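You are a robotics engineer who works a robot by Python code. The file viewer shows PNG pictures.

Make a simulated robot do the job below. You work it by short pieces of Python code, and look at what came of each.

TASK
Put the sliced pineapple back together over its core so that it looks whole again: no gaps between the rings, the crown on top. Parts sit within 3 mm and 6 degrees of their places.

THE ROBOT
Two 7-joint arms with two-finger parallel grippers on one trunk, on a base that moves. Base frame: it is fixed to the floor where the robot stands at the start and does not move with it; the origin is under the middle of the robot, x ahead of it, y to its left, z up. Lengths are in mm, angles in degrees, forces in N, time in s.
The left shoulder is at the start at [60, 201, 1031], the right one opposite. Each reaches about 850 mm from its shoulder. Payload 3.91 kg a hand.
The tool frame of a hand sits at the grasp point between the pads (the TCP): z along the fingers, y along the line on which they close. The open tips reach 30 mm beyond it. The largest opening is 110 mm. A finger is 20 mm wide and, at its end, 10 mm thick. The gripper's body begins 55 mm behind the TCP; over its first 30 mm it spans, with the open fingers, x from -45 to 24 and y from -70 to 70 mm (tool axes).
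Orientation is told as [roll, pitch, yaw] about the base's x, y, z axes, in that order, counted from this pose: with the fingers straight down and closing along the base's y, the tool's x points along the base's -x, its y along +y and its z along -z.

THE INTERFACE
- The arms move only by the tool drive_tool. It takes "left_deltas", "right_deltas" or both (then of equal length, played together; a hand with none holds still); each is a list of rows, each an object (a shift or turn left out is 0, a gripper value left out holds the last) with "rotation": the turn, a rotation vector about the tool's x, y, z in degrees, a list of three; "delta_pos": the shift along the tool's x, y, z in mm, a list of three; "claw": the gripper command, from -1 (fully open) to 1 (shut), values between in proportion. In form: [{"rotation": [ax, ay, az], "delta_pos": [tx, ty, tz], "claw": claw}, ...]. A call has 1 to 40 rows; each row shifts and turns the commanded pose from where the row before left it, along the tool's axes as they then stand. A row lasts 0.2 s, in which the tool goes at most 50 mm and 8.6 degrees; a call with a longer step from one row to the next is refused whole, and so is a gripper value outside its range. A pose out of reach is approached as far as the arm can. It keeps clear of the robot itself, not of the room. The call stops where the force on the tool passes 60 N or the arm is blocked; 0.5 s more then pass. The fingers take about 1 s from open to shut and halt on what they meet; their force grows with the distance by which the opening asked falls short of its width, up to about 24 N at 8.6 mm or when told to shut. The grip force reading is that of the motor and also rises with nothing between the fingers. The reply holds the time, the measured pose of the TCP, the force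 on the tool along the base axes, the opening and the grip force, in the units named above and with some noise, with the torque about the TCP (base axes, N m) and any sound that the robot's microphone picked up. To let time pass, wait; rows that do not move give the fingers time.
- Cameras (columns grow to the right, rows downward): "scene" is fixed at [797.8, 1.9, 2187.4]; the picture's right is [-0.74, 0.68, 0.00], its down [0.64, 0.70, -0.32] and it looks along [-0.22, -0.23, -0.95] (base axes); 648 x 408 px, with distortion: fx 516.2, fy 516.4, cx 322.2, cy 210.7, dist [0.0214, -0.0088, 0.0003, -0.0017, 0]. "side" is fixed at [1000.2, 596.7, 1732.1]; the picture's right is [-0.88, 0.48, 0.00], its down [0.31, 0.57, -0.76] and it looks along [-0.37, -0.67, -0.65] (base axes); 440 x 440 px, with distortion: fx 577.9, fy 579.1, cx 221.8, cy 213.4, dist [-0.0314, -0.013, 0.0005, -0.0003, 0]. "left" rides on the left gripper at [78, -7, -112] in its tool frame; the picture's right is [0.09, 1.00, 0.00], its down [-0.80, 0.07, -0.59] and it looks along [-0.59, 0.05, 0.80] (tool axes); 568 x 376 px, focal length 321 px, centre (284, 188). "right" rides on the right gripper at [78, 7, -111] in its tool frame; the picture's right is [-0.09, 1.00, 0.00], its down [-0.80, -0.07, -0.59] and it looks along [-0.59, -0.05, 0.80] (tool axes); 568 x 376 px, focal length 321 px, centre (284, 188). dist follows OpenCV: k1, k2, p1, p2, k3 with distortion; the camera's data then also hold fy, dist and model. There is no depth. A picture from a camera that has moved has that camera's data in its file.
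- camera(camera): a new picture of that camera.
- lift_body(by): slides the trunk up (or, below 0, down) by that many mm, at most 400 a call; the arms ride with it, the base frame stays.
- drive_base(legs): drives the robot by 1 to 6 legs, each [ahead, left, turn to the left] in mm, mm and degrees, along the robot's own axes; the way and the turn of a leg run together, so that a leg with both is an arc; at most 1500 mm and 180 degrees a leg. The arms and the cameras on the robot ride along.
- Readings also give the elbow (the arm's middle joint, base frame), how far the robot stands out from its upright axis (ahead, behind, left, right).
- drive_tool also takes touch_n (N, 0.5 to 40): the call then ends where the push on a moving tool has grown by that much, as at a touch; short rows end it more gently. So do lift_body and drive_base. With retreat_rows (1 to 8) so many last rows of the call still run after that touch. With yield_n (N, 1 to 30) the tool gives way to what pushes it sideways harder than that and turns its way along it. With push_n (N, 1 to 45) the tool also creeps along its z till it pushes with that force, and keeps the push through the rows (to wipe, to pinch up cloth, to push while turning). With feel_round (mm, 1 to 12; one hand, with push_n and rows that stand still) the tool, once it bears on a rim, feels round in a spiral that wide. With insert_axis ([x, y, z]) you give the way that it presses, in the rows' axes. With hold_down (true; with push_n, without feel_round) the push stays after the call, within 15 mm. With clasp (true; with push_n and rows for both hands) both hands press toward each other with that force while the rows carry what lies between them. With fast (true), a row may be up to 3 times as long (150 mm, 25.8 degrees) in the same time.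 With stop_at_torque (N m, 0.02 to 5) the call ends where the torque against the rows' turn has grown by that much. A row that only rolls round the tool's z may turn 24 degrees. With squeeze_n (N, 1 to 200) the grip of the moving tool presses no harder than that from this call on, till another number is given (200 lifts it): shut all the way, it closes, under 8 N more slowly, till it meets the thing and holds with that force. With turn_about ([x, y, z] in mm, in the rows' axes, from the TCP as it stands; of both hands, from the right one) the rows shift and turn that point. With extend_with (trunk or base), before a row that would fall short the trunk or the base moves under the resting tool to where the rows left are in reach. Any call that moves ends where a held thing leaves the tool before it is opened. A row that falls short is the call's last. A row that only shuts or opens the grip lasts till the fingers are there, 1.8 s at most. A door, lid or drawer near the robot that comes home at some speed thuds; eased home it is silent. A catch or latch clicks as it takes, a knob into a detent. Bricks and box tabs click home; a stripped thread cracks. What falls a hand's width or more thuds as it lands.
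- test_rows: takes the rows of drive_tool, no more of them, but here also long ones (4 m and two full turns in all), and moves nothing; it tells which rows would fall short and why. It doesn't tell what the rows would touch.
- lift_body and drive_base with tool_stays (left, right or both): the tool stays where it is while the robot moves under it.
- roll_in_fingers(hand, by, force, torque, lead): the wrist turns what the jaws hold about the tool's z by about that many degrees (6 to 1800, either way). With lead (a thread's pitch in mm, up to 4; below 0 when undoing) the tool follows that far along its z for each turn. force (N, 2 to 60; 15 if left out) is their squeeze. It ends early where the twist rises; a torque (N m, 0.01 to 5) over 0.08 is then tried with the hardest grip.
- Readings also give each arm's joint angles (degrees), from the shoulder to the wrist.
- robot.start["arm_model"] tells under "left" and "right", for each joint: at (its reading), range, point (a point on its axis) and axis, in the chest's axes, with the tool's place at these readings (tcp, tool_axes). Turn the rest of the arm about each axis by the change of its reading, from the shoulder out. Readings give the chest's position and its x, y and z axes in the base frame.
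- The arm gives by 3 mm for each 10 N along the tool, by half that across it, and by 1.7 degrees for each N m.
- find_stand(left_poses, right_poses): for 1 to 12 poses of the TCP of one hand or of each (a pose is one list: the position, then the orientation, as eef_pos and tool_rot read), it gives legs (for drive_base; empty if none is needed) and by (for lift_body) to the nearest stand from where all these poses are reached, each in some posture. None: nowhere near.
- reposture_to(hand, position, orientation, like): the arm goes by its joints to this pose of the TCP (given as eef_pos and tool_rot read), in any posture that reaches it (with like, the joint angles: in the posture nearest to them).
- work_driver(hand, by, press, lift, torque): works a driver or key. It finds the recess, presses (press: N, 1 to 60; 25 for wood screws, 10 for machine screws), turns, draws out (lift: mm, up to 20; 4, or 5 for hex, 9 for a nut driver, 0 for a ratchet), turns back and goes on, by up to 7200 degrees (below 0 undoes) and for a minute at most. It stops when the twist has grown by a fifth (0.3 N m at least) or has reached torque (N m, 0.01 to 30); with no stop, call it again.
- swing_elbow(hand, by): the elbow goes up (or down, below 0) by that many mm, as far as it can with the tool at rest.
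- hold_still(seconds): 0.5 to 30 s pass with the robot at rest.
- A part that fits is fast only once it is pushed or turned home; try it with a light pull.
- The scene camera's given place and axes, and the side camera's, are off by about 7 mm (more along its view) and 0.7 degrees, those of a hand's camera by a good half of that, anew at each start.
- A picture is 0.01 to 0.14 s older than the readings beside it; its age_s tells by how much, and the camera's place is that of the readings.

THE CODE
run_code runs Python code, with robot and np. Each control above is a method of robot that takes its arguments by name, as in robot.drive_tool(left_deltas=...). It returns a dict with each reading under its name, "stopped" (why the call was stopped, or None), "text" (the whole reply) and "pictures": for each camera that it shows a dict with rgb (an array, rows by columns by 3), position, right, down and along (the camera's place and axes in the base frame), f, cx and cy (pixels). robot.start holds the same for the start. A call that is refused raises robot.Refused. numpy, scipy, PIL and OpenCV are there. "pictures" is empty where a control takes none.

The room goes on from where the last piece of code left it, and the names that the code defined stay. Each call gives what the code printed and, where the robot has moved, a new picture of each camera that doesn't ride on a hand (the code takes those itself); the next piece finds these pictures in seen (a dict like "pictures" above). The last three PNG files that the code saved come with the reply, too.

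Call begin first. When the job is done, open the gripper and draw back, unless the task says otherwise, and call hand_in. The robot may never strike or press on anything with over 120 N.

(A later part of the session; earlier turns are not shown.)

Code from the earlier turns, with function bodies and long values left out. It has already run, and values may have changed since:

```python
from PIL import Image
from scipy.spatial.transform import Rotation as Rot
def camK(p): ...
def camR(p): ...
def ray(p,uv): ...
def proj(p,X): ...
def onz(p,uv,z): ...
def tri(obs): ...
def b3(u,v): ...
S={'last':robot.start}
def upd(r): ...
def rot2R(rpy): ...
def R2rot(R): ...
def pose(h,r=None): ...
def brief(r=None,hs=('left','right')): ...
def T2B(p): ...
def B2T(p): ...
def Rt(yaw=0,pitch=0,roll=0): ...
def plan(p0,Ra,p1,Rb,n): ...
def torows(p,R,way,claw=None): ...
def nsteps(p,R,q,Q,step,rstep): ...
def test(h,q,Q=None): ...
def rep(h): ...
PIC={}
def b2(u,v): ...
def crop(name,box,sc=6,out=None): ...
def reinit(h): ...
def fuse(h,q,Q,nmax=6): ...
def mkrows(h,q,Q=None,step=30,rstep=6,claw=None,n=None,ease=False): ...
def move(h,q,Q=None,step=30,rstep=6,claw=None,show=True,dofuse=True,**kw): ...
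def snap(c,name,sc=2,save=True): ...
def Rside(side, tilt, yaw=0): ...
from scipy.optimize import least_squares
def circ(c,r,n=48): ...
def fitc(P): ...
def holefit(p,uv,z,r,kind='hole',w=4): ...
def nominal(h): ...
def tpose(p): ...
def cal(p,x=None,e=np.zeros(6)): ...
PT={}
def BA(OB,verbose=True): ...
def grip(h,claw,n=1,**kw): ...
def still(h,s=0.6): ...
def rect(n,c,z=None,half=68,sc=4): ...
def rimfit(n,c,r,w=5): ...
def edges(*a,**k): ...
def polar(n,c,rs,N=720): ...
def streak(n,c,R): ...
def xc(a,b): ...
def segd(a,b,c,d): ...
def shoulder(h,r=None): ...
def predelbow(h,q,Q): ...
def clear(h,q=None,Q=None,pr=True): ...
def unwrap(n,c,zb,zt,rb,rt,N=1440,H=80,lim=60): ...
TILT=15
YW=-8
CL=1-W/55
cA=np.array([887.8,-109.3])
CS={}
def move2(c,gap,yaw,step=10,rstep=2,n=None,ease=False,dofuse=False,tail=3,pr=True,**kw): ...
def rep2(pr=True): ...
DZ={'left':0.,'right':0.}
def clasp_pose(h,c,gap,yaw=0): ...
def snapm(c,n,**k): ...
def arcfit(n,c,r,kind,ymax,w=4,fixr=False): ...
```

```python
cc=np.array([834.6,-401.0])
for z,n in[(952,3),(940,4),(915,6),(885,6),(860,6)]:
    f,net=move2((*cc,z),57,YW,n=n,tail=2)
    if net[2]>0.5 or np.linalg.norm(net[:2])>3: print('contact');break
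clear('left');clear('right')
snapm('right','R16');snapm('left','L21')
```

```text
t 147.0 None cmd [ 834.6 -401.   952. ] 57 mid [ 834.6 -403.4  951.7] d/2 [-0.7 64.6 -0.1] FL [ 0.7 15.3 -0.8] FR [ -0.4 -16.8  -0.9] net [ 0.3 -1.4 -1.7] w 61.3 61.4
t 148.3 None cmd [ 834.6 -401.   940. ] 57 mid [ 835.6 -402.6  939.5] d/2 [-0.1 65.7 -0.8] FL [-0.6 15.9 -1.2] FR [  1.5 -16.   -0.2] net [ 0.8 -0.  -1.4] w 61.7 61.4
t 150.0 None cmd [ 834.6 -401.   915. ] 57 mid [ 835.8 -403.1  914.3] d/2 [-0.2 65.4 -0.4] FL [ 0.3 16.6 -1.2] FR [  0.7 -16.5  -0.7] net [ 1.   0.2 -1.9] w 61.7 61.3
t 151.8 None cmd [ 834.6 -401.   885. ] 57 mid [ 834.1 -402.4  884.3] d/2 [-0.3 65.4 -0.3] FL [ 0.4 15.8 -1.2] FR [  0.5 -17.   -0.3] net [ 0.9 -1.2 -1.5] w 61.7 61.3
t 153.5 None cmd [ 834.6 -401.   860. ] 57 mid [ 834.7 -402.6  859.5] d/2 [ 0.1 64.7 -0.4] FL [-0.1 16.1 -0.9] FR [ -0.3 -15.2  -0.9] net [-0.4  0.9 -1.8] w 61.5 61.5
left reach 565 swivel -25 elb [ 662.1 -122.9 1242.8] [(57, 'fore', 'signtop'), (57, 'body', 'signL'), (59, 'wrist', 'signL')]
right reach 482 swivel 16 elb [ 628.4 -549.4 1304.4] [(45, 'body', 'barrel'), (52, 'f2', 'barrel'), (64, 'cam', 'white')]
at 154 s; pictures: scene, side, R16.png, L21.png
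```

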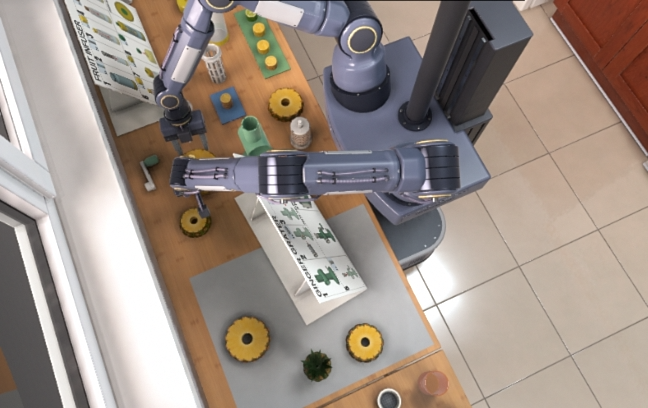

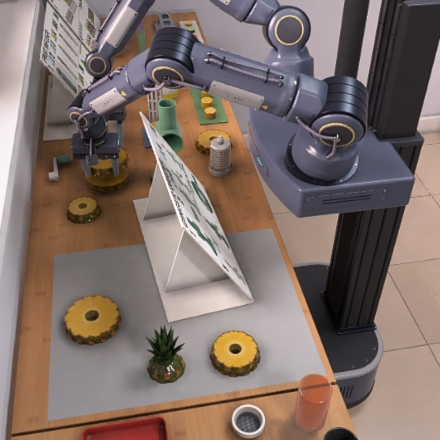

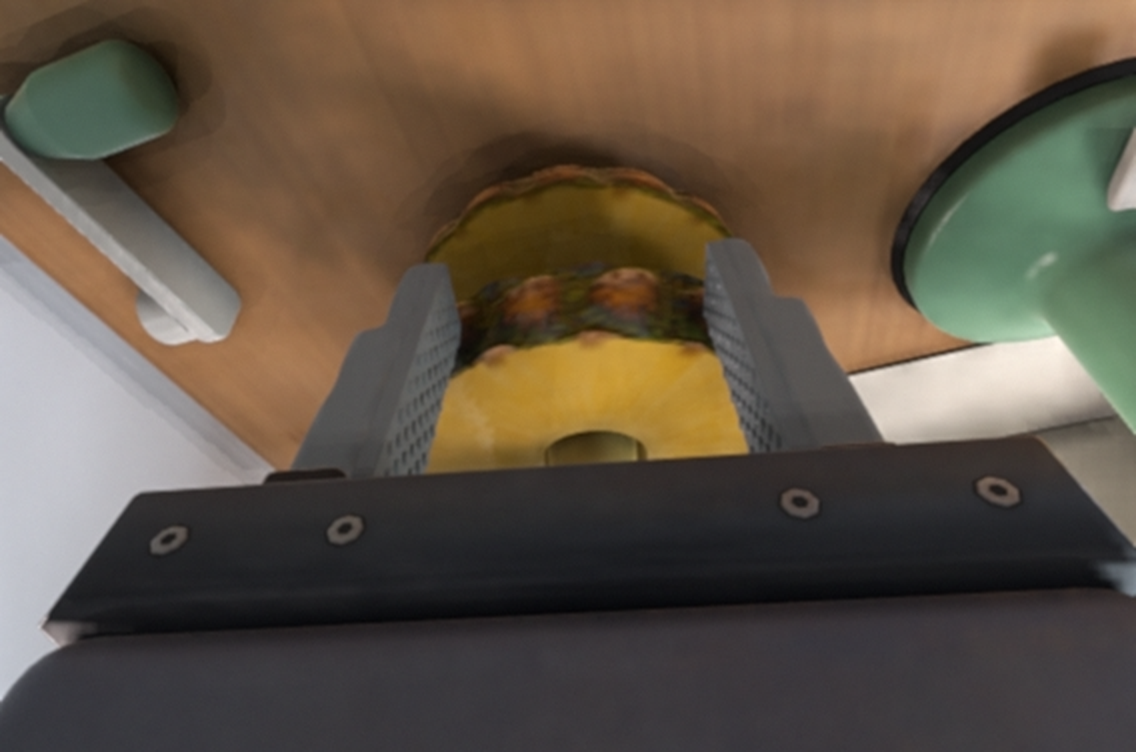

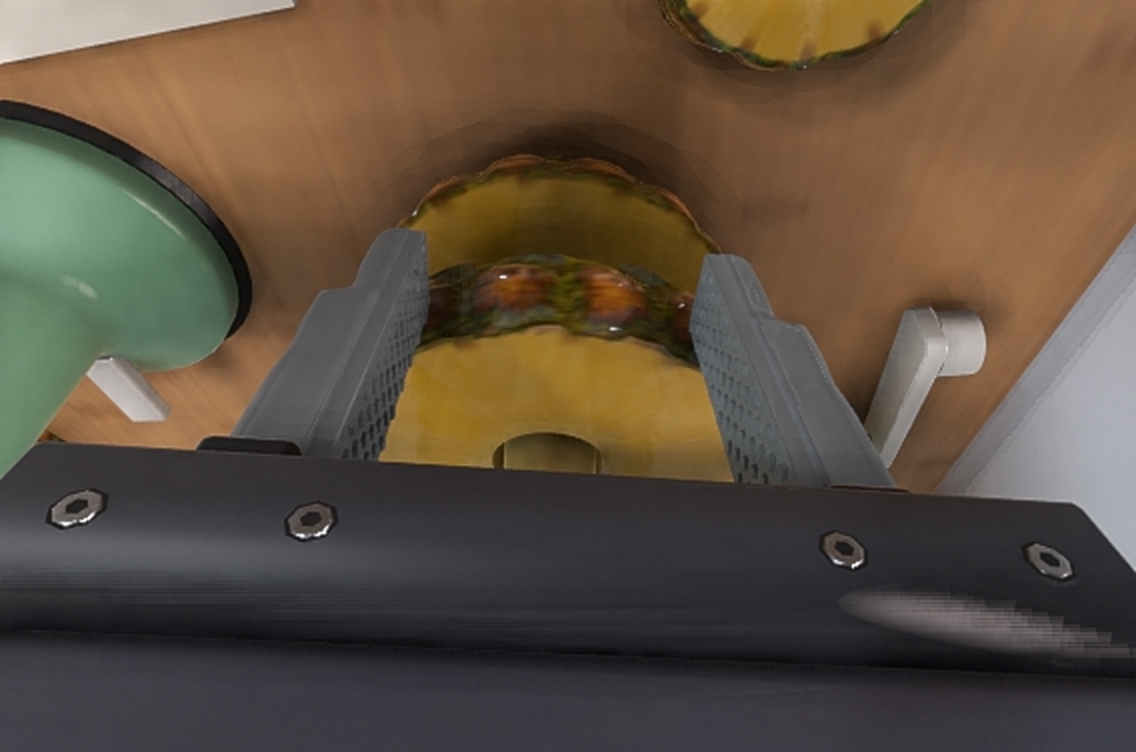

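```python
cc=np.array([835.3,-401.0])
for z,n in[(845,4),(837,3),(833,2),(831,2),(829.5,2),(828,2),(826.5,2),(825,2)]:
    f,net=move2((*cc,z),57,YW,n=n,tail=3)
    if net[2]>1.5 or np.linalg.norm(net[:2])>4: print('contact');break
clear('left');clear('right')
snapm('right','R17');snapm('left','L22')
```

```text
t 155.0 None cmd [ 835.3 -401.   845. ] 57 mid [ 834.9 -403.   844.8] d/2 [ 0.3 64.7 -0.5] FL [ 0.4 15.1 -1.6] FR [  0.3 -15.5  -2.2] net [ 0.8 -0.4 -3.8] w 61.5 61.5
t 156.3 None cmd [ 835.3 -401.   837. ] 57 mid [ 835.6 -402.6  836.4] d/2 [ 0.5 64.6 -0.1] FL [ 0.2 16.5 -1.2] FR [ -0.  -17.   -1.2] net [ 0.2 -0.6 -2.4] w 61.5 61.4
t 157.4 None cmd [ 835.3 -401.   833. ] 57 mid [ 835.5 -402.8  833.1] d/2 [ 1.4 66.3 -0.4] FL [-0.5 15.7 -1. ] FR [  0.7 -17.3  -0.2] net [ 0.2 -1.7 -1.2] w 61.5 61.4
t 158.5 None cmd [ 835.3 -401.   831. ] 57 mid [ 836.3 -403.2  831.1] d/2 [ 0.1 64.1 -0.1] FL [ 0.9 17.1 -1.1] FR [  0.4 -16.5  -0.7] net [ 1.2  0.6 -1.8] w 61.5 61.4
t 159.6 None cmd [ 835.3 -401.   829.5] 57 mid [ 835.5 -402.8  828.7] d/2 [-0.8 65.4 -0.5] FL [ 0.2 16.1 -2.2] FR [ -0.2 -15.9  -1.4] net [-0.1  0.2 -3.6] w 61.5 61.4
t 160.7 None cmd [ 835.3 -401.   828. ] 57 mid [ 836.3 -402.4  828.7] d/2 [ 0.4 65.  -0.2] FL [-0.7 17.6  0.2] FR [  0.3 -16.4  -1.5] net [-0.4  1.2 -1.3] w 61.5 61.4
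t 161.8 None cmd [ 835.3 -401.   826.5] 57 mid [ 835.6 -402.6  827.1] d/2 [ 0.9 65.3  0.9] FL [-0.7 15.8  1.2] FR [  0.9 -14.8  -0.9] net [0.2 1.  0.3] w 61.8 61.6
t 162.9 None cmd [ 835.3 -401.   825. ] 57 mid [ 835.3 -403.5  826.7] d/2 [ 0.8 65.   0. ] FL [-1.7 16.9  3.5] FR [ -0.2 -17.8   2.4] net [-1.9 -0.9  5.9] w 61.9 61.3
contact
left reach 572 swivel -24 elb [ 666.1 -129.5 1219.7] [(38, 'fore', 'signtop'), (51, 'fore', 'signL'), (57, 'body', 'barrel')]
right reach 490 swivel 15 elb [ 640.7 -547.9 1280.6] [(32, 'cam', 'white'), (38, 'body', 'barrel'), (55, 'f2', 'barrel')]
at 163 s; pictures: scene, side, R17.png, L22.png
```

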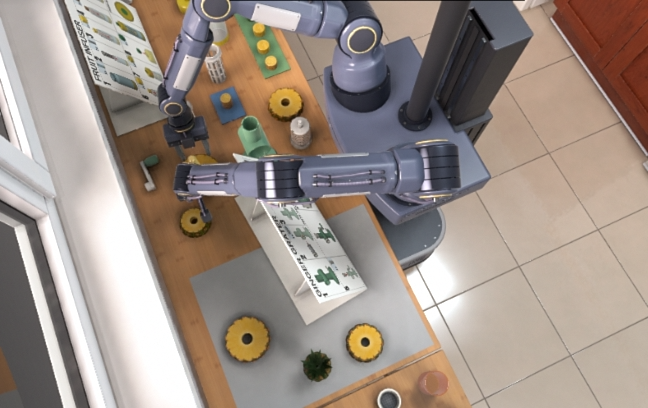

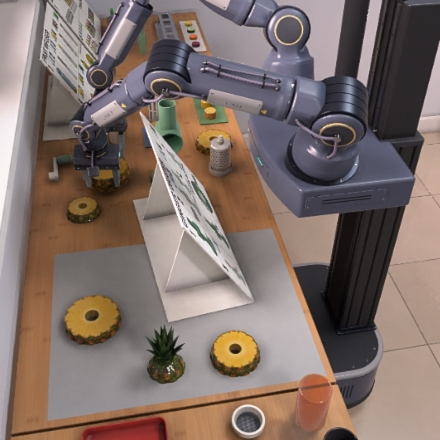

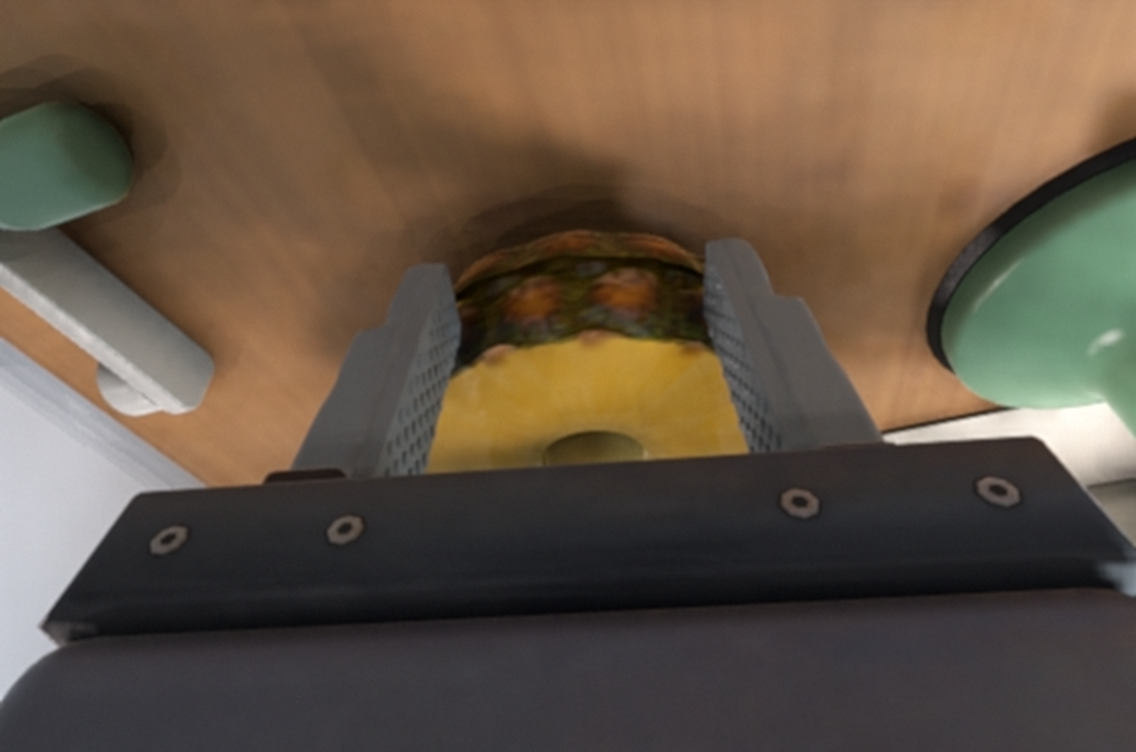

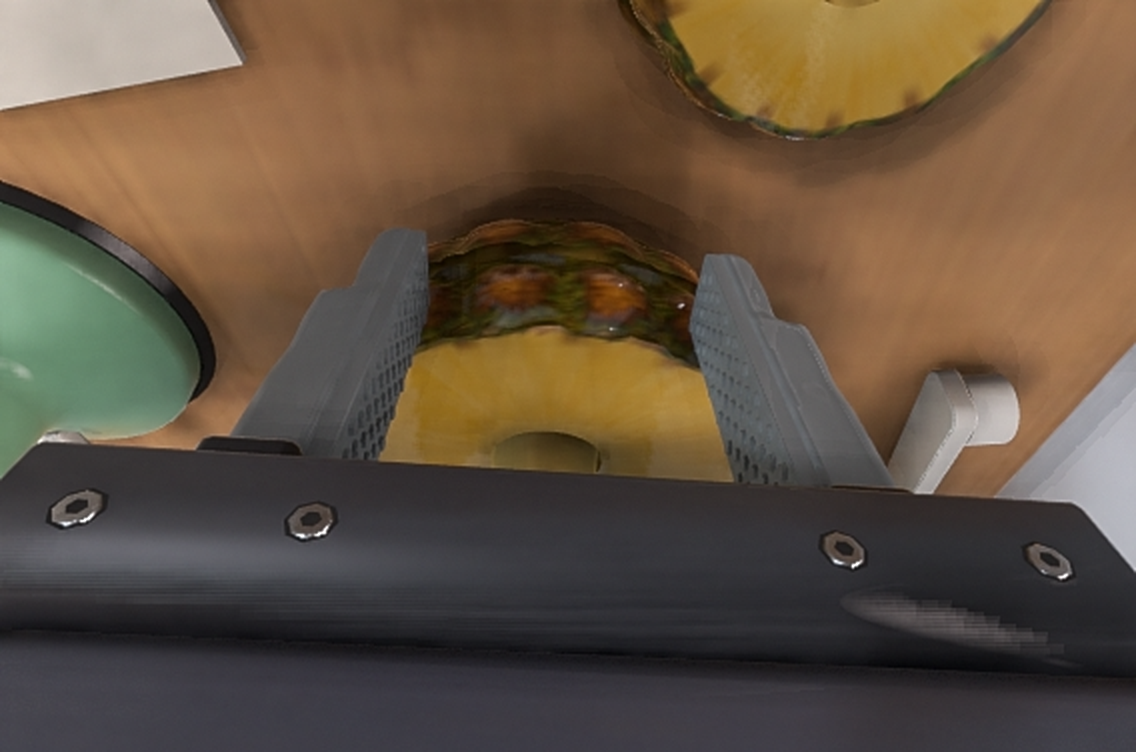

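```python
move2((*cc,826),70,YW,n=8,tail=1)
DZ.update(left=0,right=0)
move2((*cc,828),80,YW,n=3,dofuse=True)
snap('left','L23',save=False);snap('right','R18',save=False)
move2((*cc,880),82,YW,n=5,dofuse=True)
move2((860,-402,975),85,YW,n=8,dofuse=True);clear('left');clear('right')
snap('left','L24');snap('right','R19')
```

```text
t 165.5 None cmd [ 835.3 -401.   826. ] 70 mid [ 834.8 -401.   826.6] d/2 [ 0.3 70.7 -0.5] FL [-0.   0.1  0.1] FR [ 0.1 -0.8 -0.4] net [ 0.  -0.8 -0.3] w 60.0 60.1
t 166.7 None cmd [ 835.3 -401.   828. ] 80 mid [ 835.8 -400.2  828.4] d/2 [ 0.2 80.4  0.3] FL [0.2 0.  0.1] FR [-1.7 -0.4  0.5] net [-1.5 -0.4  0.6] w 60.0 59.8
t 168.4 None cmd [ 835.3 -401.   880. ] 82 mid [ 835.4 -400.7  880.4] d/2 [-0.6 82.7  0.8] FL [0.9 0.1 0. ] FR [-0.3 -0.7  0.5] net [ 0.6 -0.6  0.5] w 60.0 59.8
t 170.7 None cmd [ 860. -402.  975.] 85 mid [ 858.8 -402.2  975. ] d/2 [ 0.1 85.6  0.7] FL [ 0.5  0.1 -0.4] FR [-0.8 -0.3  0. ] net [-0.3 -0.1 -0.4] w 60.0 59.8
left reach 574 swivel -26 elb [ 645.5  -96.8 1296.7] [(55, 'body', 'signtop'), (55, 'body', 'signL'), (66, 'f1', 'signtop')]
right reach 501 swivel 17 elb [ 588.9 -553.3 1357.4] [(89, 'f2', 'barrel'), (109, 'body', 'sill'), (110, 'f1', 'sill')]
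at 171 s; pictures: scene, side, L24.png, R19.png
```

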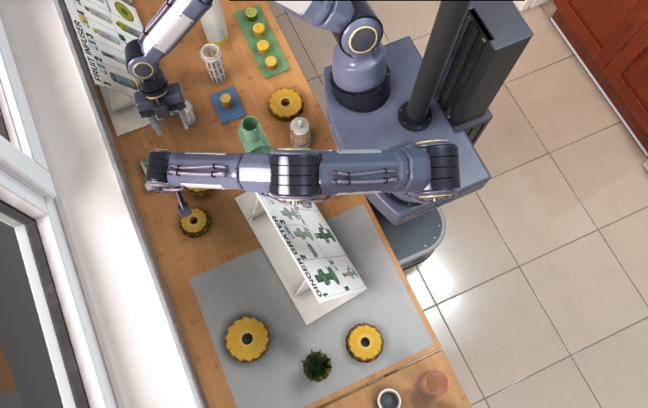

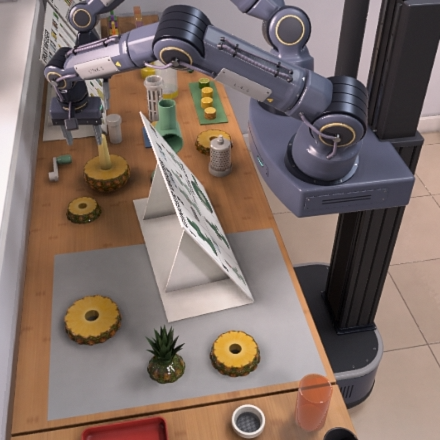

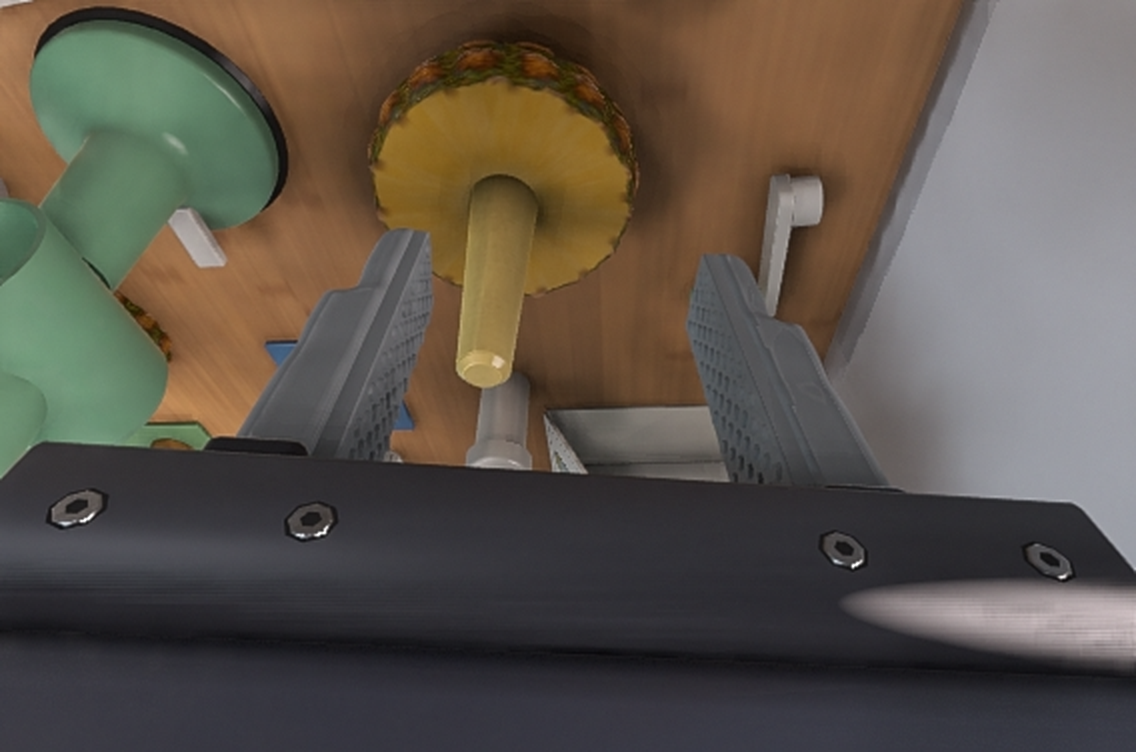

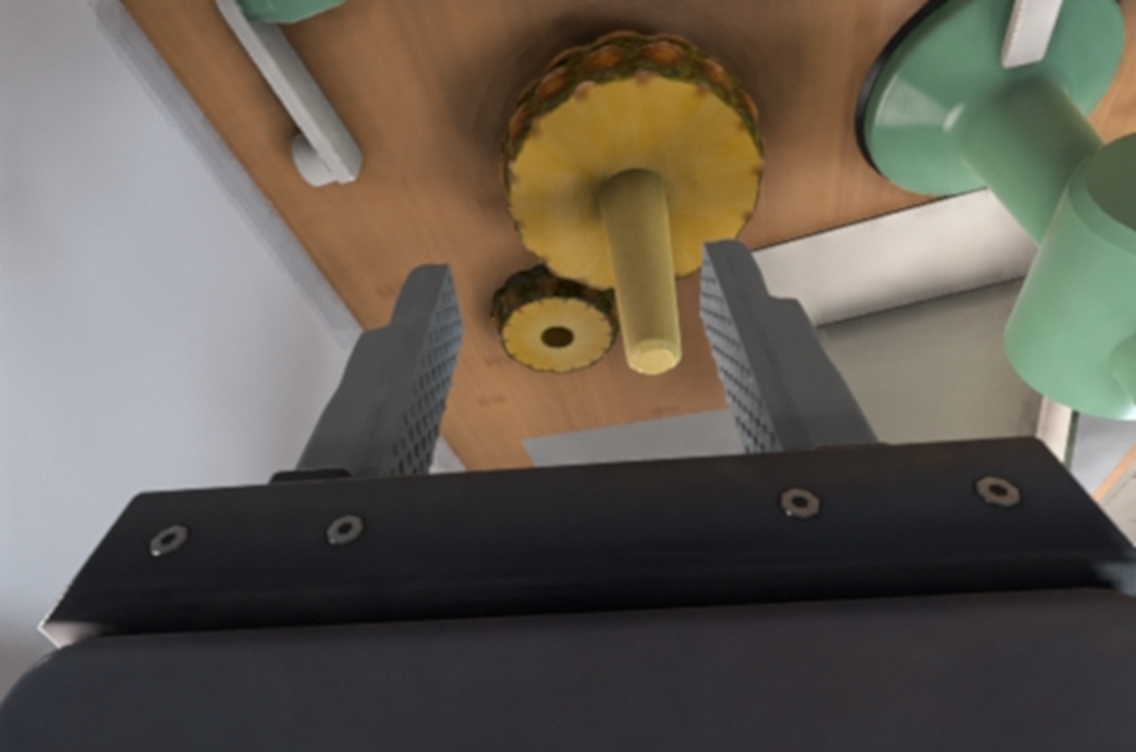

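```python
cor=tri([(cal(PIC['L24']),b2(483,372)),(cal(PIC['R19']),b2(655,359))]);print(B2T(cor[0]),cor[1])
for z in(811,813,815):
    print(z,[ (B2T(rimfit(n,T2B([835.5,-403.5,z]),58)[0])) for n in('L24','R19')])
def outline(n,c,R,N=720,w=7):
    # top-face edge radius: where the bright flesh/pink ends going outward
    rs=np.linspace(R-w,R+w,57);P=polar(n,c,rs,N)
    return P,rs
rows=[]
P,_=outline('L10',T2B([887.8,-108.8,783.6]),58,1440);rows.append(np.repeat(P[::-1],2,0)*1.3)
P,_=outline('R6',T2B([887.6,-109.6,783.6]),58,1440);rows.append(np.repeat(P[::-1],2,0))
rows+=[unwrap(n,PT['B'],761,783.5,59,55.5)*1.5 for n in['L13','L9','L1','L3','R3','R8','L4','L2']]
Image.fromarray(np.clip(np.vstack(rows),0,255).astype(np.uint8)).save('uw.png')
```

```text
[ 835.3 -403.4  912.4] [0.5 0.5]
811 [array([ 834.3, -403.9,  811. ]), array([ 835.2, -400. ,  811. ])]
813 [array([ 834.7, -402.5,  813. ]), array([ 835.1, -401.6,  813. ])]
815 [array([ 835., -401.,  815.]), array([ 835., -403.,  815.])]
at 171 s; pictures: uw.png
```

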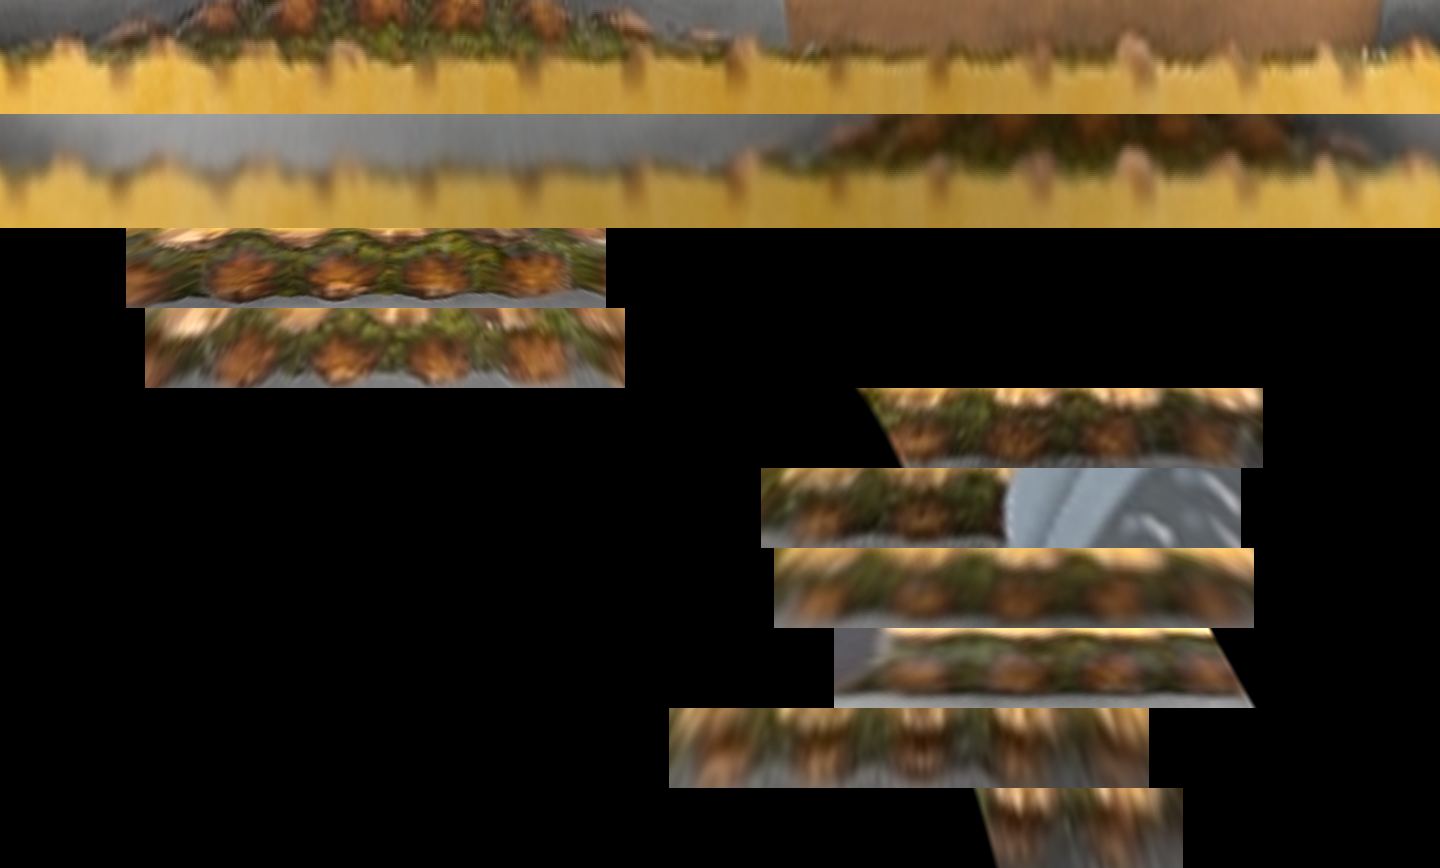

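```python
def grip(h,claw,n=1,**kw):
    r=upd(robot.drive_tool(**{h+'_deltas':[{'claw':float(claw)}]+[{}]*(n-1)},**kw));rep(h);return r
Q=Rside(1,0)
move('left',T2B([890,-200,990]),Rside(1,8,-4),show=False)
move('left',T2B([900,90,950]),Q);clear('left')
move('left',T2B([914.3,80,850]),Q,step=15);clear('left')
p=snap('left','L25');c,r,s,u=holefit(cal(p),proj(cal(p),PT['B']),782.5,14.7);print(B2T(c),r,s)
clear('left',T2B([914.3,80,795]),Q);clear('left',T2B([922,-109,795]),Q)
```

```text
left t 175.4 stop None posT [901.8  90.  949.8] rotT [ -0.2   0.1 -90.1] F_T [-0.7 -0.5  0.7] Tq [0.0, -0.01, 0.01] w 60.0 g 0.2 elbT [ 622.    71.9 1299.5] q [11.5, 56.7, -2.0, 57.6, -20.2, 62.6, -93.8] chz 1145.4
left reach 570 swivel -18 elb [ 626.    72.4 1298.3] [(47, 'body', 'sill'), (54, 'f2', 'sill'), (88, 'wrist', 'sill')]
left t 177.2 stop None posT [916.9  78.7 848.4] rotT [ -0.3   0.  -90.1] F_T [-0.5  0.5  0.9] Tq [0.0, 0.01, -0.01] w 60.0 g 0.2 elbT [ 652.5   65.8 1231.2] q [13.7, 69.9, -2.3, 50.5, -20.9, 56.3, -93.3] chz 1145.4
left reach 590 swivel -18 elb [ 658.    65.4 1225.4] [(47, 'body', 'sill'), (57, 'wrist', 'sill'), (76, 'fore', 'sill')]
[880.   78.4 782.5] 15.042871028886838 0.05789062535605768
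left reach 597 swivel -18 elb [ 665.3   65.6 1187.5] [(60, 'wrist', 'sill'), (65, 'fore', 'sill'), (67, 'fore', 'signtop')]
left reach 595 swivel -18 elb [ 683.5  -41.8 1189.6] [(52, 'wrist', 'sill'), (56, 'fore', 'sill'), (64, 'fore', 'signtop')]
at 177 s; pictures: scene, side, L25.png
```

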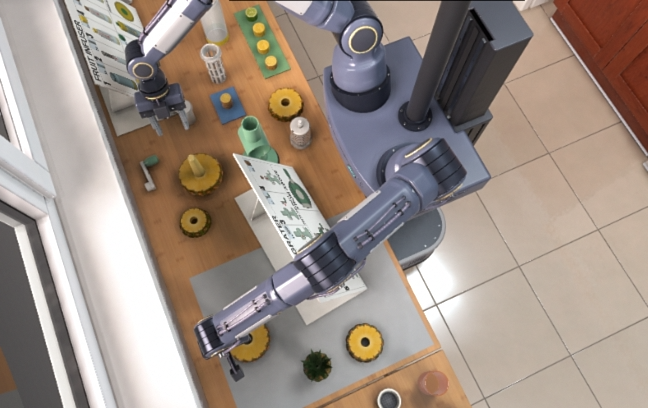

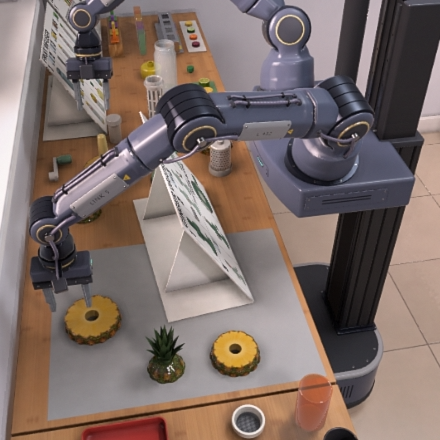

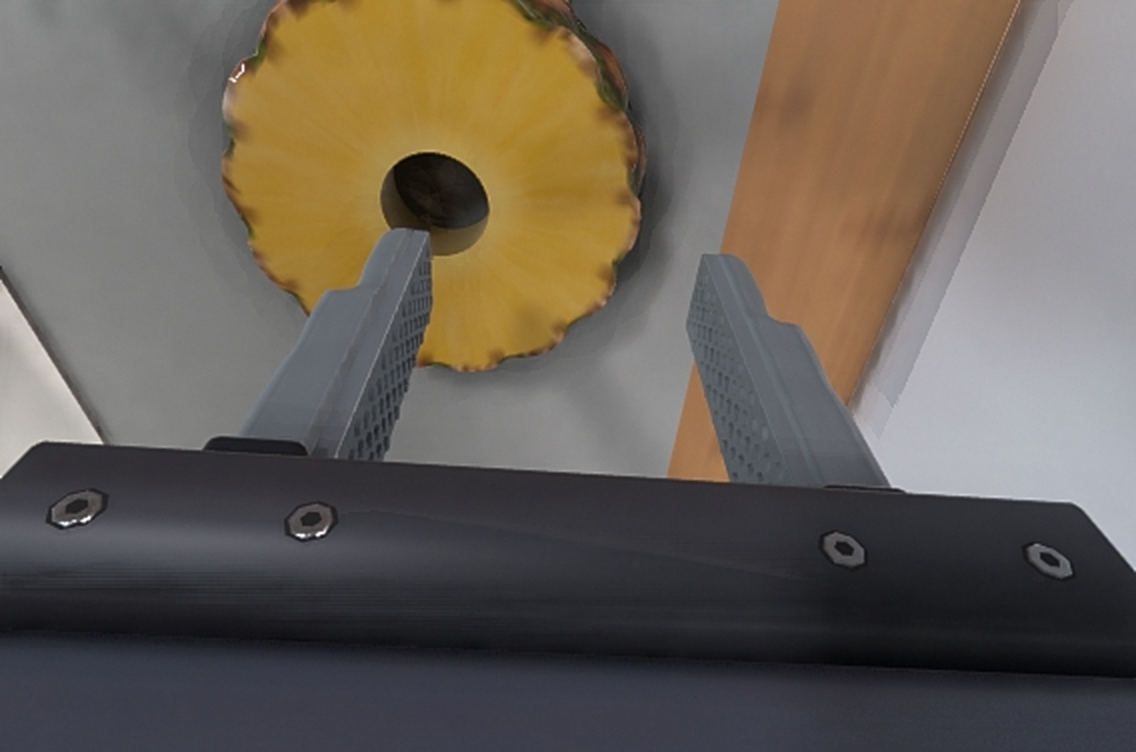

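```python
move('left',T2B([914.3,79.2,818]),Q,step=8)
move('left',T2B([914.3,79.2,794]),Q,step=3,touch_n=4)
if not S['last']['stopped']:
    grip('left',1,3)
    still('left')
    move('left',T2B([914.3,79.2,806]),Q,step=2)
    still('left')
snap('left','L26')
```

```text
left t 178.3 stop None posT [914.9  80.7 816. ] rotT [ -0.3   0.  -90.1] F_T [1.3 1.4 0.1] Tq [0.0, 0.01, 0.01] w 60.0 g 0.1 elbT [ 657.6   66.8 1205.6] q [14.7, 73.8, -2.4, 48.5, -21.1, 54.2, -93.5] chz 1145.4
left t 180.2 stop None posT [913.7  79.8 792.3] rotT [ -0.3   0.  -90.1] F_T [-0.3 -0.2 -0.8] Tq [-0.02, -0.03, -0.01] w 60.0 g 0.1 elbT [ 666.6   62.  1185.3] q [15.5, 77.0, -2.4, 46.4, -21.3, 53.0, -93.7] chz 1145.4
left t 181.6 stop None posT [914.5  79.8 793.7] rotT [  0.4   0.1 -90. ] F_T [1.7 0.9 2.5] Tq [-0.05, -0.23, -0.02] w 42.9 g 22.6 elbT [ 658.3   62.6 1190.3] q [15.4, 76.4, -2.5, 47.2, -21.4, 52.0, -93.5] chz 1145.4
left t 182.2 stop None posT [914.4  79.7 793.7] rotT [  0.4   0.1 -90. ] F_T [1.9 0.5 3.1] Tq [-0.07, -0.23, -0.01] w 43.1 g 22.8 elbT [ 661.1   65.2 1192.1] q [15.5, 76.4, -2.5, 47.3, -21.4, 52.0, -93.5] chz 1145.4
left t 184.0 stop None posT [915.1  80.5 806. ] rotT [  0.2   0.1 -90. ] F_T [-0.7  0.1 -2.3] Tq [-0.01, -0.09, 0.05] w 43.0 g 22.2 elbT [ 660.6   64.5 1199.2] q [15.1, 75.0, -2.4, 48.0, -21.3, 53.0, -93.5] chz 1145.4
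left t 184.6 stop None posT [915.1  80.5 806.1] rotT [  0.3  -0.1 -90. ] F_T [ 0.8 -0.8 -2. ] Tq [-0.03, -0.06, 0.0] w 43.0 g 22.3 elbT [ 660.6   64.5 1199.2] q [15.1, 75.0, -2.4, 48.0, -21.3, 53.0, -93.4] chz 1145.4
at 185 s; pictures: scene, side, L26.png
```

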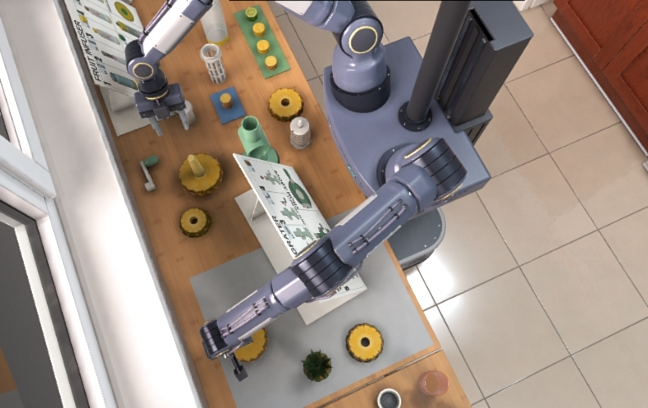

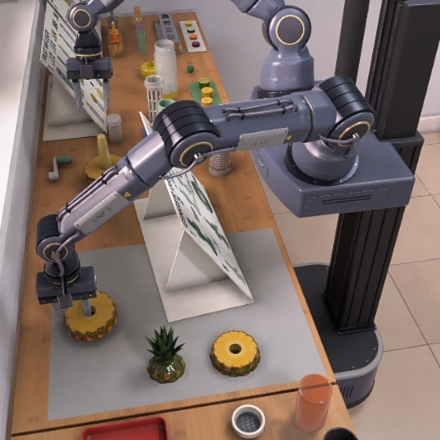

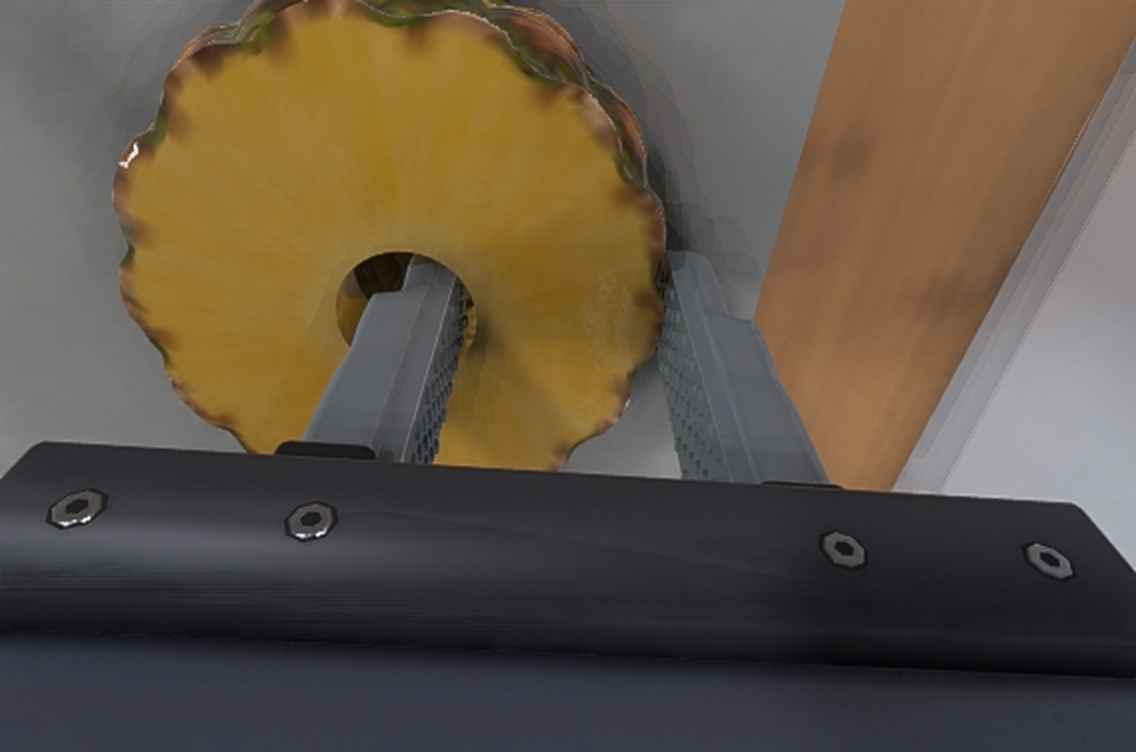

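```python
Q=Rside(1,0,4.5);t=np.array([888+34.4,-109.5+2.7])
move('left',T2B([*t,806]),Q,step=12);clear('left')
move('left',T2B([*t,794.5]),Q,step=2);still('left')
grip('left',CL,3)
move('left',T2B([*t,850]),Q,step=6)
move('left',T2B([890,-50,900]),Q)
p=snap('left','L27');c,r,s,u=holefit(cal(p),proj(cal(p),T2B([888,-109.5,782.5])),782.5,14.7);print(B2T(c),r,s);cB=B2T(c)[:2]
```

```text
left t 188.8 stop None posT [ 923.7 -104.6  806.2] rotT [  0.1   0.  -85.9] F_T [ 0.3  0.  -1.6] Tq [0.0, -0.06, -0.04] w 43.0 g 22.7 elbT [ 681.2  -40.8 1200.9] q [-2.8, 80.9, -4.1, 48.8, -20.2, 52.6, -71.1] chz 1144.8
left reach 592 swivel -17 elb [ 682.8  -41.3 1199.6] [(51, 'wrist', 'sill'), (57, 'fore', 'sill'), (73, 'fore', 'signtop')]
left t 190.4 stop None posT [ 921.2 -106.6  794.5] rotT [  0.2   0.  -85.4] F_T [-0.3 -0.2 -2.6] Tq [-0.02, -0.1, 0.0] w 43.0 g 22.0 elbT [ 678.1  -42.9 1193.6] q [-2.6, 82.2, -4.3, 48.4, -20.3, 51.7, -70.6] chz 1144.8
left t 191.0 stop None posT [ 921.2 -106.5  794.5] rotT [  0.2   0.  -85.4] F_T [ 0.3 -0.3 -1.9] Tq [-0.02, -0.07, 0.03] w 43.0 g 22.3 elbT [ 678.1  -42.9 1193.6] q [-2.6, 82.2, -4.3, 48.4, -20.3, 51.7, -70.5] chz 1144.8
left t 192.2 stop None posT [ 921.4 -106.6  794.6] rotT [  0.1   0.  -85.4] F_T [0.3 0.3 0.3] Tq [0.01, -0.01, 0.0] w 59.7 g 0.1 elbT [ 678.1  -42.9 1193.6] q [-2.6, 82.3, -4.3, 48.1, -20.2, 51.9, -70.6] chz 1144.8
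left t 194.5 stop None posT [ 921.4 -107.2  849.7] rotT [  0.2   0.  -85.4] F_T [0.1 0.3 0.1] Tq [0.02, 0.0, 0.0] w 59.7 g 0.0 elbT [ 672.2  -38.4 1235.7] q [-4.4, 75.3, -3.9, 52.5, -20.0, 54.9, -70.1] chz 1144.8
left t 195.6 stop None posT [890.  -48.5 899.3] rotT [  0.2   0.  -85.4] F_T [-0.4  0.4  0.2] Tq [-0.02, 0.02, 0.01] w 59.7 g 0.0 elbT [ 645.9    0.1 1299.5] q [-1.8, 62.3, -5.4, 67.0, -19.5, 51.9, -74.0] chz 1146.6
[ 888.  -110.6  782.5] 14.708890661157245 0.12380632637066771
at 196 s; pictures: scene, side, L27.png
```

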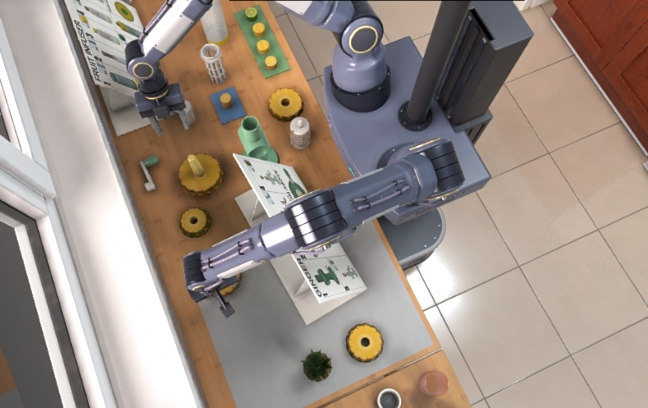

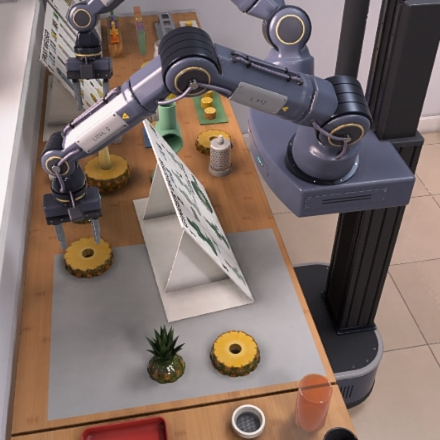

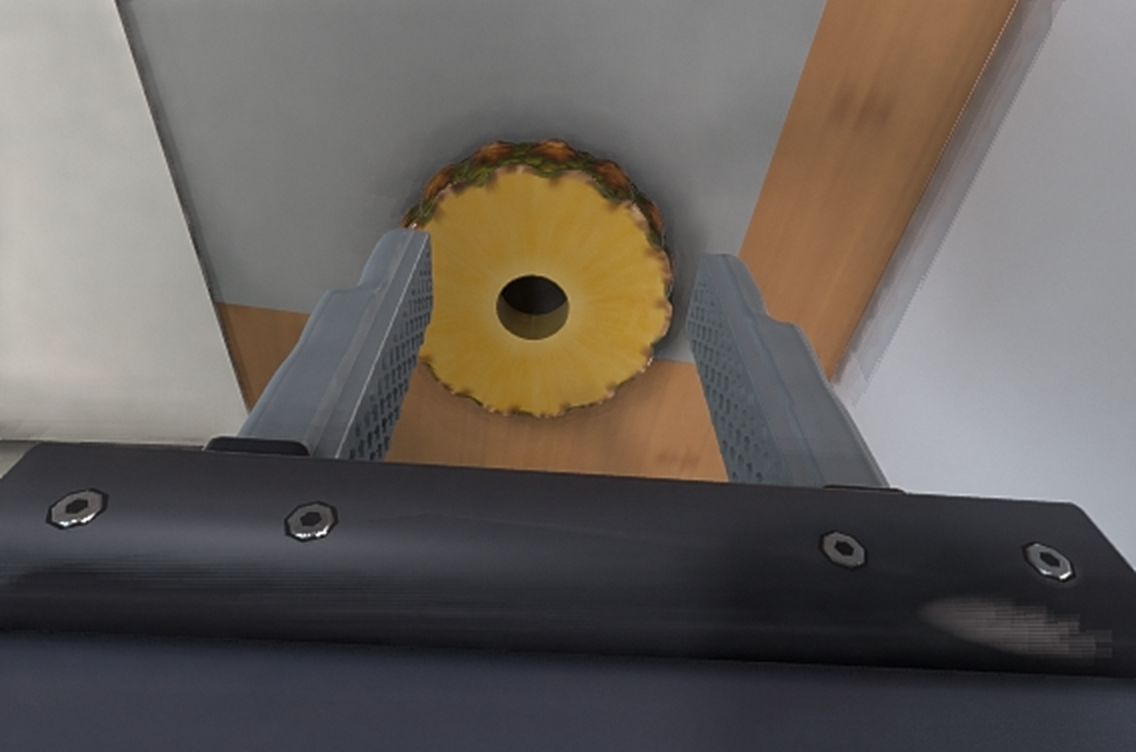

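```python
cB=np.array([887.9,-110.0])
move('left',*clasp_pose('left',(*cB,900),86,YW))
move('right',*clasp_pose('right',(*cB,975),86,YW));clear('right')
move('right',*clasp_pose('right',(*cB,900),86,YW));clear('right');clear('right',*clasp_pose('right',(*cB,796),66,YW))
CS.update(c=np.array([*cB,900]),gap=86,yaw=YW)
```

```text
left t 196.8 stop None posT [900.8 -24.2 899.1] rotT [  0.1 -15.3 -97.8] F_T [0.2 0.5 0. ] Tq [-0.02, 0.01, 0.0] w 59.7 g 0.1 elbT [ 642.8   66.2 1262.9] q [12.3, 63.9, 7.5, 59.2, -13.8, 59.1, -99.3] chz 1146.6
right t 199.9 stop None posT [ 876.  -196.   976.2] rotT [  0.1 -15.1  82. ] F_T [-0.2 -0.3  0.5] Tq [0.02, 0.0, 0.05] w 59.8 g 0.0 elbT [ 626.1 -387.7 1325. ] q [-22.9, 64.4, -4.6, 62.1, -1.8, 53.3, -60.3] chz 1144.7
right reach 558 swivel 15 elb [ 629.8 -385.2 1321.2] [(67, 'body', 'signtop'), (79, 'f2', 'signtop'), (81, 'f1', 'sill')]
right t 201.0 stop None posT [ 878.8 -196.6  899.4] rotT [  0.1 -15.   82.1] F_T [-0.5 -0.2  0.4] Tq [0.01, 0.01, 0.02] w 59.8 g 0.0 elbT [ 650.8 -380.1 1280.4] q [-20.2, 72.1, -4.0, 61.5, -2.3, 46.1, -61.7] chz 1144.8
right reach 562 swivel 15 elb [ 651.9 -378.7 1276.8] [(64, 'body', 'sill'), (75, 'body', 'signtop'), (88, 'f1', 'sill')]
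right reach 587 swivel 15 elb [ 669.  -352.9 1195.9] [(24, 'fore', 'signtop'), (27, 'fore', 'signL'), (93, 'wrist', 'signtop')]
at 201 s; pictures: scene, side
```

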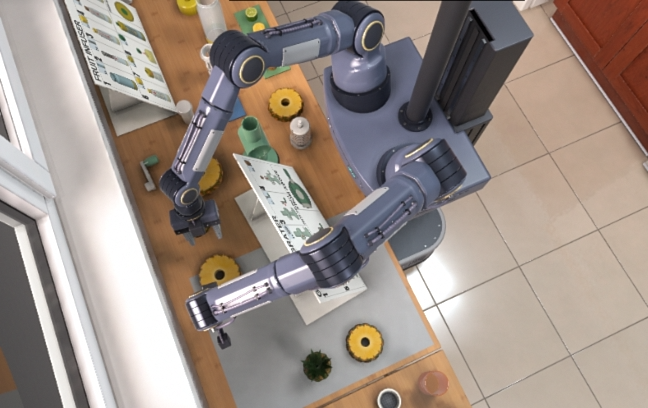

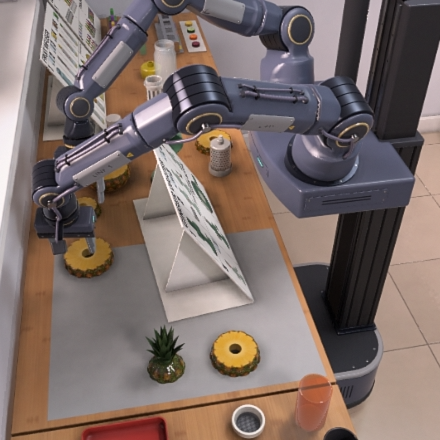

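```python
move2((*cB,840),84,YW,n=6,dofuse=True,tail=2)
move2((*cB,808),82,YW,n=6,dofuse=True,tail=2)
move2((*cB,795.5),78,YW,n=4,dofuse=True,tail=2);clear('right')
move2((*cB,795.5),71,YW,n=4,dofuse=True,tail=2)
g=71
while g>54:
    g-=2;f,net=move2((*cB,795.5),g,YW,n=2,tail=2)
    if f>14.5: break
snapm('left','L28',save=False);snapm('right','R20',save=False)
DZ.update(left=-1,right=1)
move2((*cB,811),g,YW,n=6,ease=True)
upd(robot.hold_still(seconds=1.5));rep2()
snapm('left','L29',save=False);snapm('right','R21',save=False)
def cmpc(ns,box=(190,100,385,245),sc=4,cols=2,out='cmp.png'):
    ims=[PIC[n]['rgb'][box[1]:box[3],box[0]:box[2]] for n in ns]
    a=np.vstack([np.hstack(ims[i:i+cols]) for i in range(0,len(ims),cols)]);Image.fromarray(a).resize((a.shape[1]*sc,a.shape[0]*sc),Image.BICUBIC).save(out)
cmpc(['L28','L29','R20','R21'])
```

```text
t 203.2 None cmd [ 887.9 -110.   840. ] 84 mid [ 887.9 -109.8  840.9] d/2 [-0.5 84.4  0.6] FL [-0.7  0.1  0.4] FR [0.4 0.7 0.2] net [-0.3  0.8  0.6] w 59.7 59.8
t 204.9 None cmd [ 887.9 -110.   808. ] 82 mid [ 888.2 -109.5  808.5] d/2 [-1.1 81.9 -0.2] FL [-0.3 -0.   0.3] FR [0.5 0.7 0.2] net [0.2 0.7 0.5] w 59.7 59.8
t 206.2 None cmd [ 887.9 -110.   795.5] 78 mid [ 887.1 -110.8  795.3] d/2 [ 0.5 78.2 -0.4] FL [-0.6  0.  -0.4] FR [-0.7 -0.2  0.5] net [-1.3 -0.2  0.1] w 59.7 59.8
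right reach 579 swivel 15 elb [ 670.7 -359.4 1204. ] [(25, 'fore', 'signtop'), (26, 'fore', 'signL'), (89, 'wrist', 'signtop')]
t 207.5 None cmd [ 887.9 -110.   795.5] 71 mid [ 887.9 -110.4  794.9] d/2 [-0.6 71.  -0.2] FL [ 0.8 -0.2  0.2] FR [ 0.  -0.1  0.4] net [ 0.8 -0.3  0.6] w 59.7 59.8
t 208.4 None cmd [ 887.9 -110.   795.5] 69 mid [ 888.1 -110.2  795.1] d/2 [ 1.3 70.1  0.1] FL [ 0.4 -0.2 -0.3] FR [-0.2  0.2 -0.1] net [ 0.2  0.  -0.4] w 59.7 59.8
t 209.3 None cmd [ 887.9 -110.   795.5] 67 mid [ 889.1 -109.5  795. ] d/2 [ 0.6 67.4  0.2] FL [-0.5  1.1  1. ] FR [-0.3 -0.  -0.6] net [-0.9  1.   0.4] w 59.8 59.8
t 210.4 None cmd [ 887.9 -110.   795.5] 65 mid [ 887.7 -109.7  794.9] d/2 [-0.4 65.4  0.9] FL [ 0.7  0.6 -0.3] FR [ 0.6 -1.2  0.2] net [ 1.3 -0.6 -0.1] w 59.8 59.9
t 211.3 None cmd [ 887.9 -110.   795.5] 63 mid [ 887.6 -109.6  795.5] d/2 [-0.3 64.8  0.6] FL [ 0.6  4.4 -0.7] FR [-0.9 -4.9  2.3] net [-0.3 -0.5  1.6] w 60.2 60.3
t 212.2 None cmd [ 887.9 -110.   795.5] 61 mid [ 887.9 -109.4  795.5] d/2 [-0.1 63.5  0.7] FL [-0.7  6.6  1.9] FR [ 0.  -6.3  0.4] net [-0.6  0.4  2.3] w 60.2 60.2
t 213.1 None cmd [ 887.9 -110.   795.5] 59 mid [ 888.6 -109.   795.4] d/2 [-0.2 62.5  1.4] FL [-0.7  9.6 -0.7] FR [  0.4 -10.8   1.7] net [-0.3 -1.2  1. ] w 60.5 60.3
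t 214.0 None cmd [ 887.9 -110.   795.5] 57 mid [ 888.4 -109.3  795.9] d/2 [ 0.1 62.5  1. ] FL [ 0.3 12.5  0.1] FR [  0.3 -12.8   2.5] net [ 0.6 -0.4  2.6] w 60.4 60.3
t 214.9 None cmd [ 887.9 -110.   795.5] 55 mid [ 887.7 -110.1  795.5] d/2 [ 1.  61.8  0.6] FL [ 0.2 15.7  0.3] FR [  0.7 -15.9   2.2] net [ 0.9 -0.2  2.5] w 60.3 60.3
t 216.8 None cmd [ 887.9 -110.   811. ] 55 mid [ 888.3 -109.9  809.4] d/2 [-0.2 61.2 -1.1] FL [-0.6 14.5 -1.7] FR [ -1.4 -15.3  -0.6] net [-2.  -0.8 -2.3] w 60.7 60.9
t 218.3 None cmd [ 887.9 -110.   811. ] 55 mid [ 888.3 -109.9  809.3] d/2 [-0.2 61.2 -1.1] FL [-0.4 15.8 -1.6] FR [  0.4 -15.2  -0.9] net [ 0.   0.6 -2.5] w 60.7 60.9
at 218 s; pictures: scene, side, cmp.png
```

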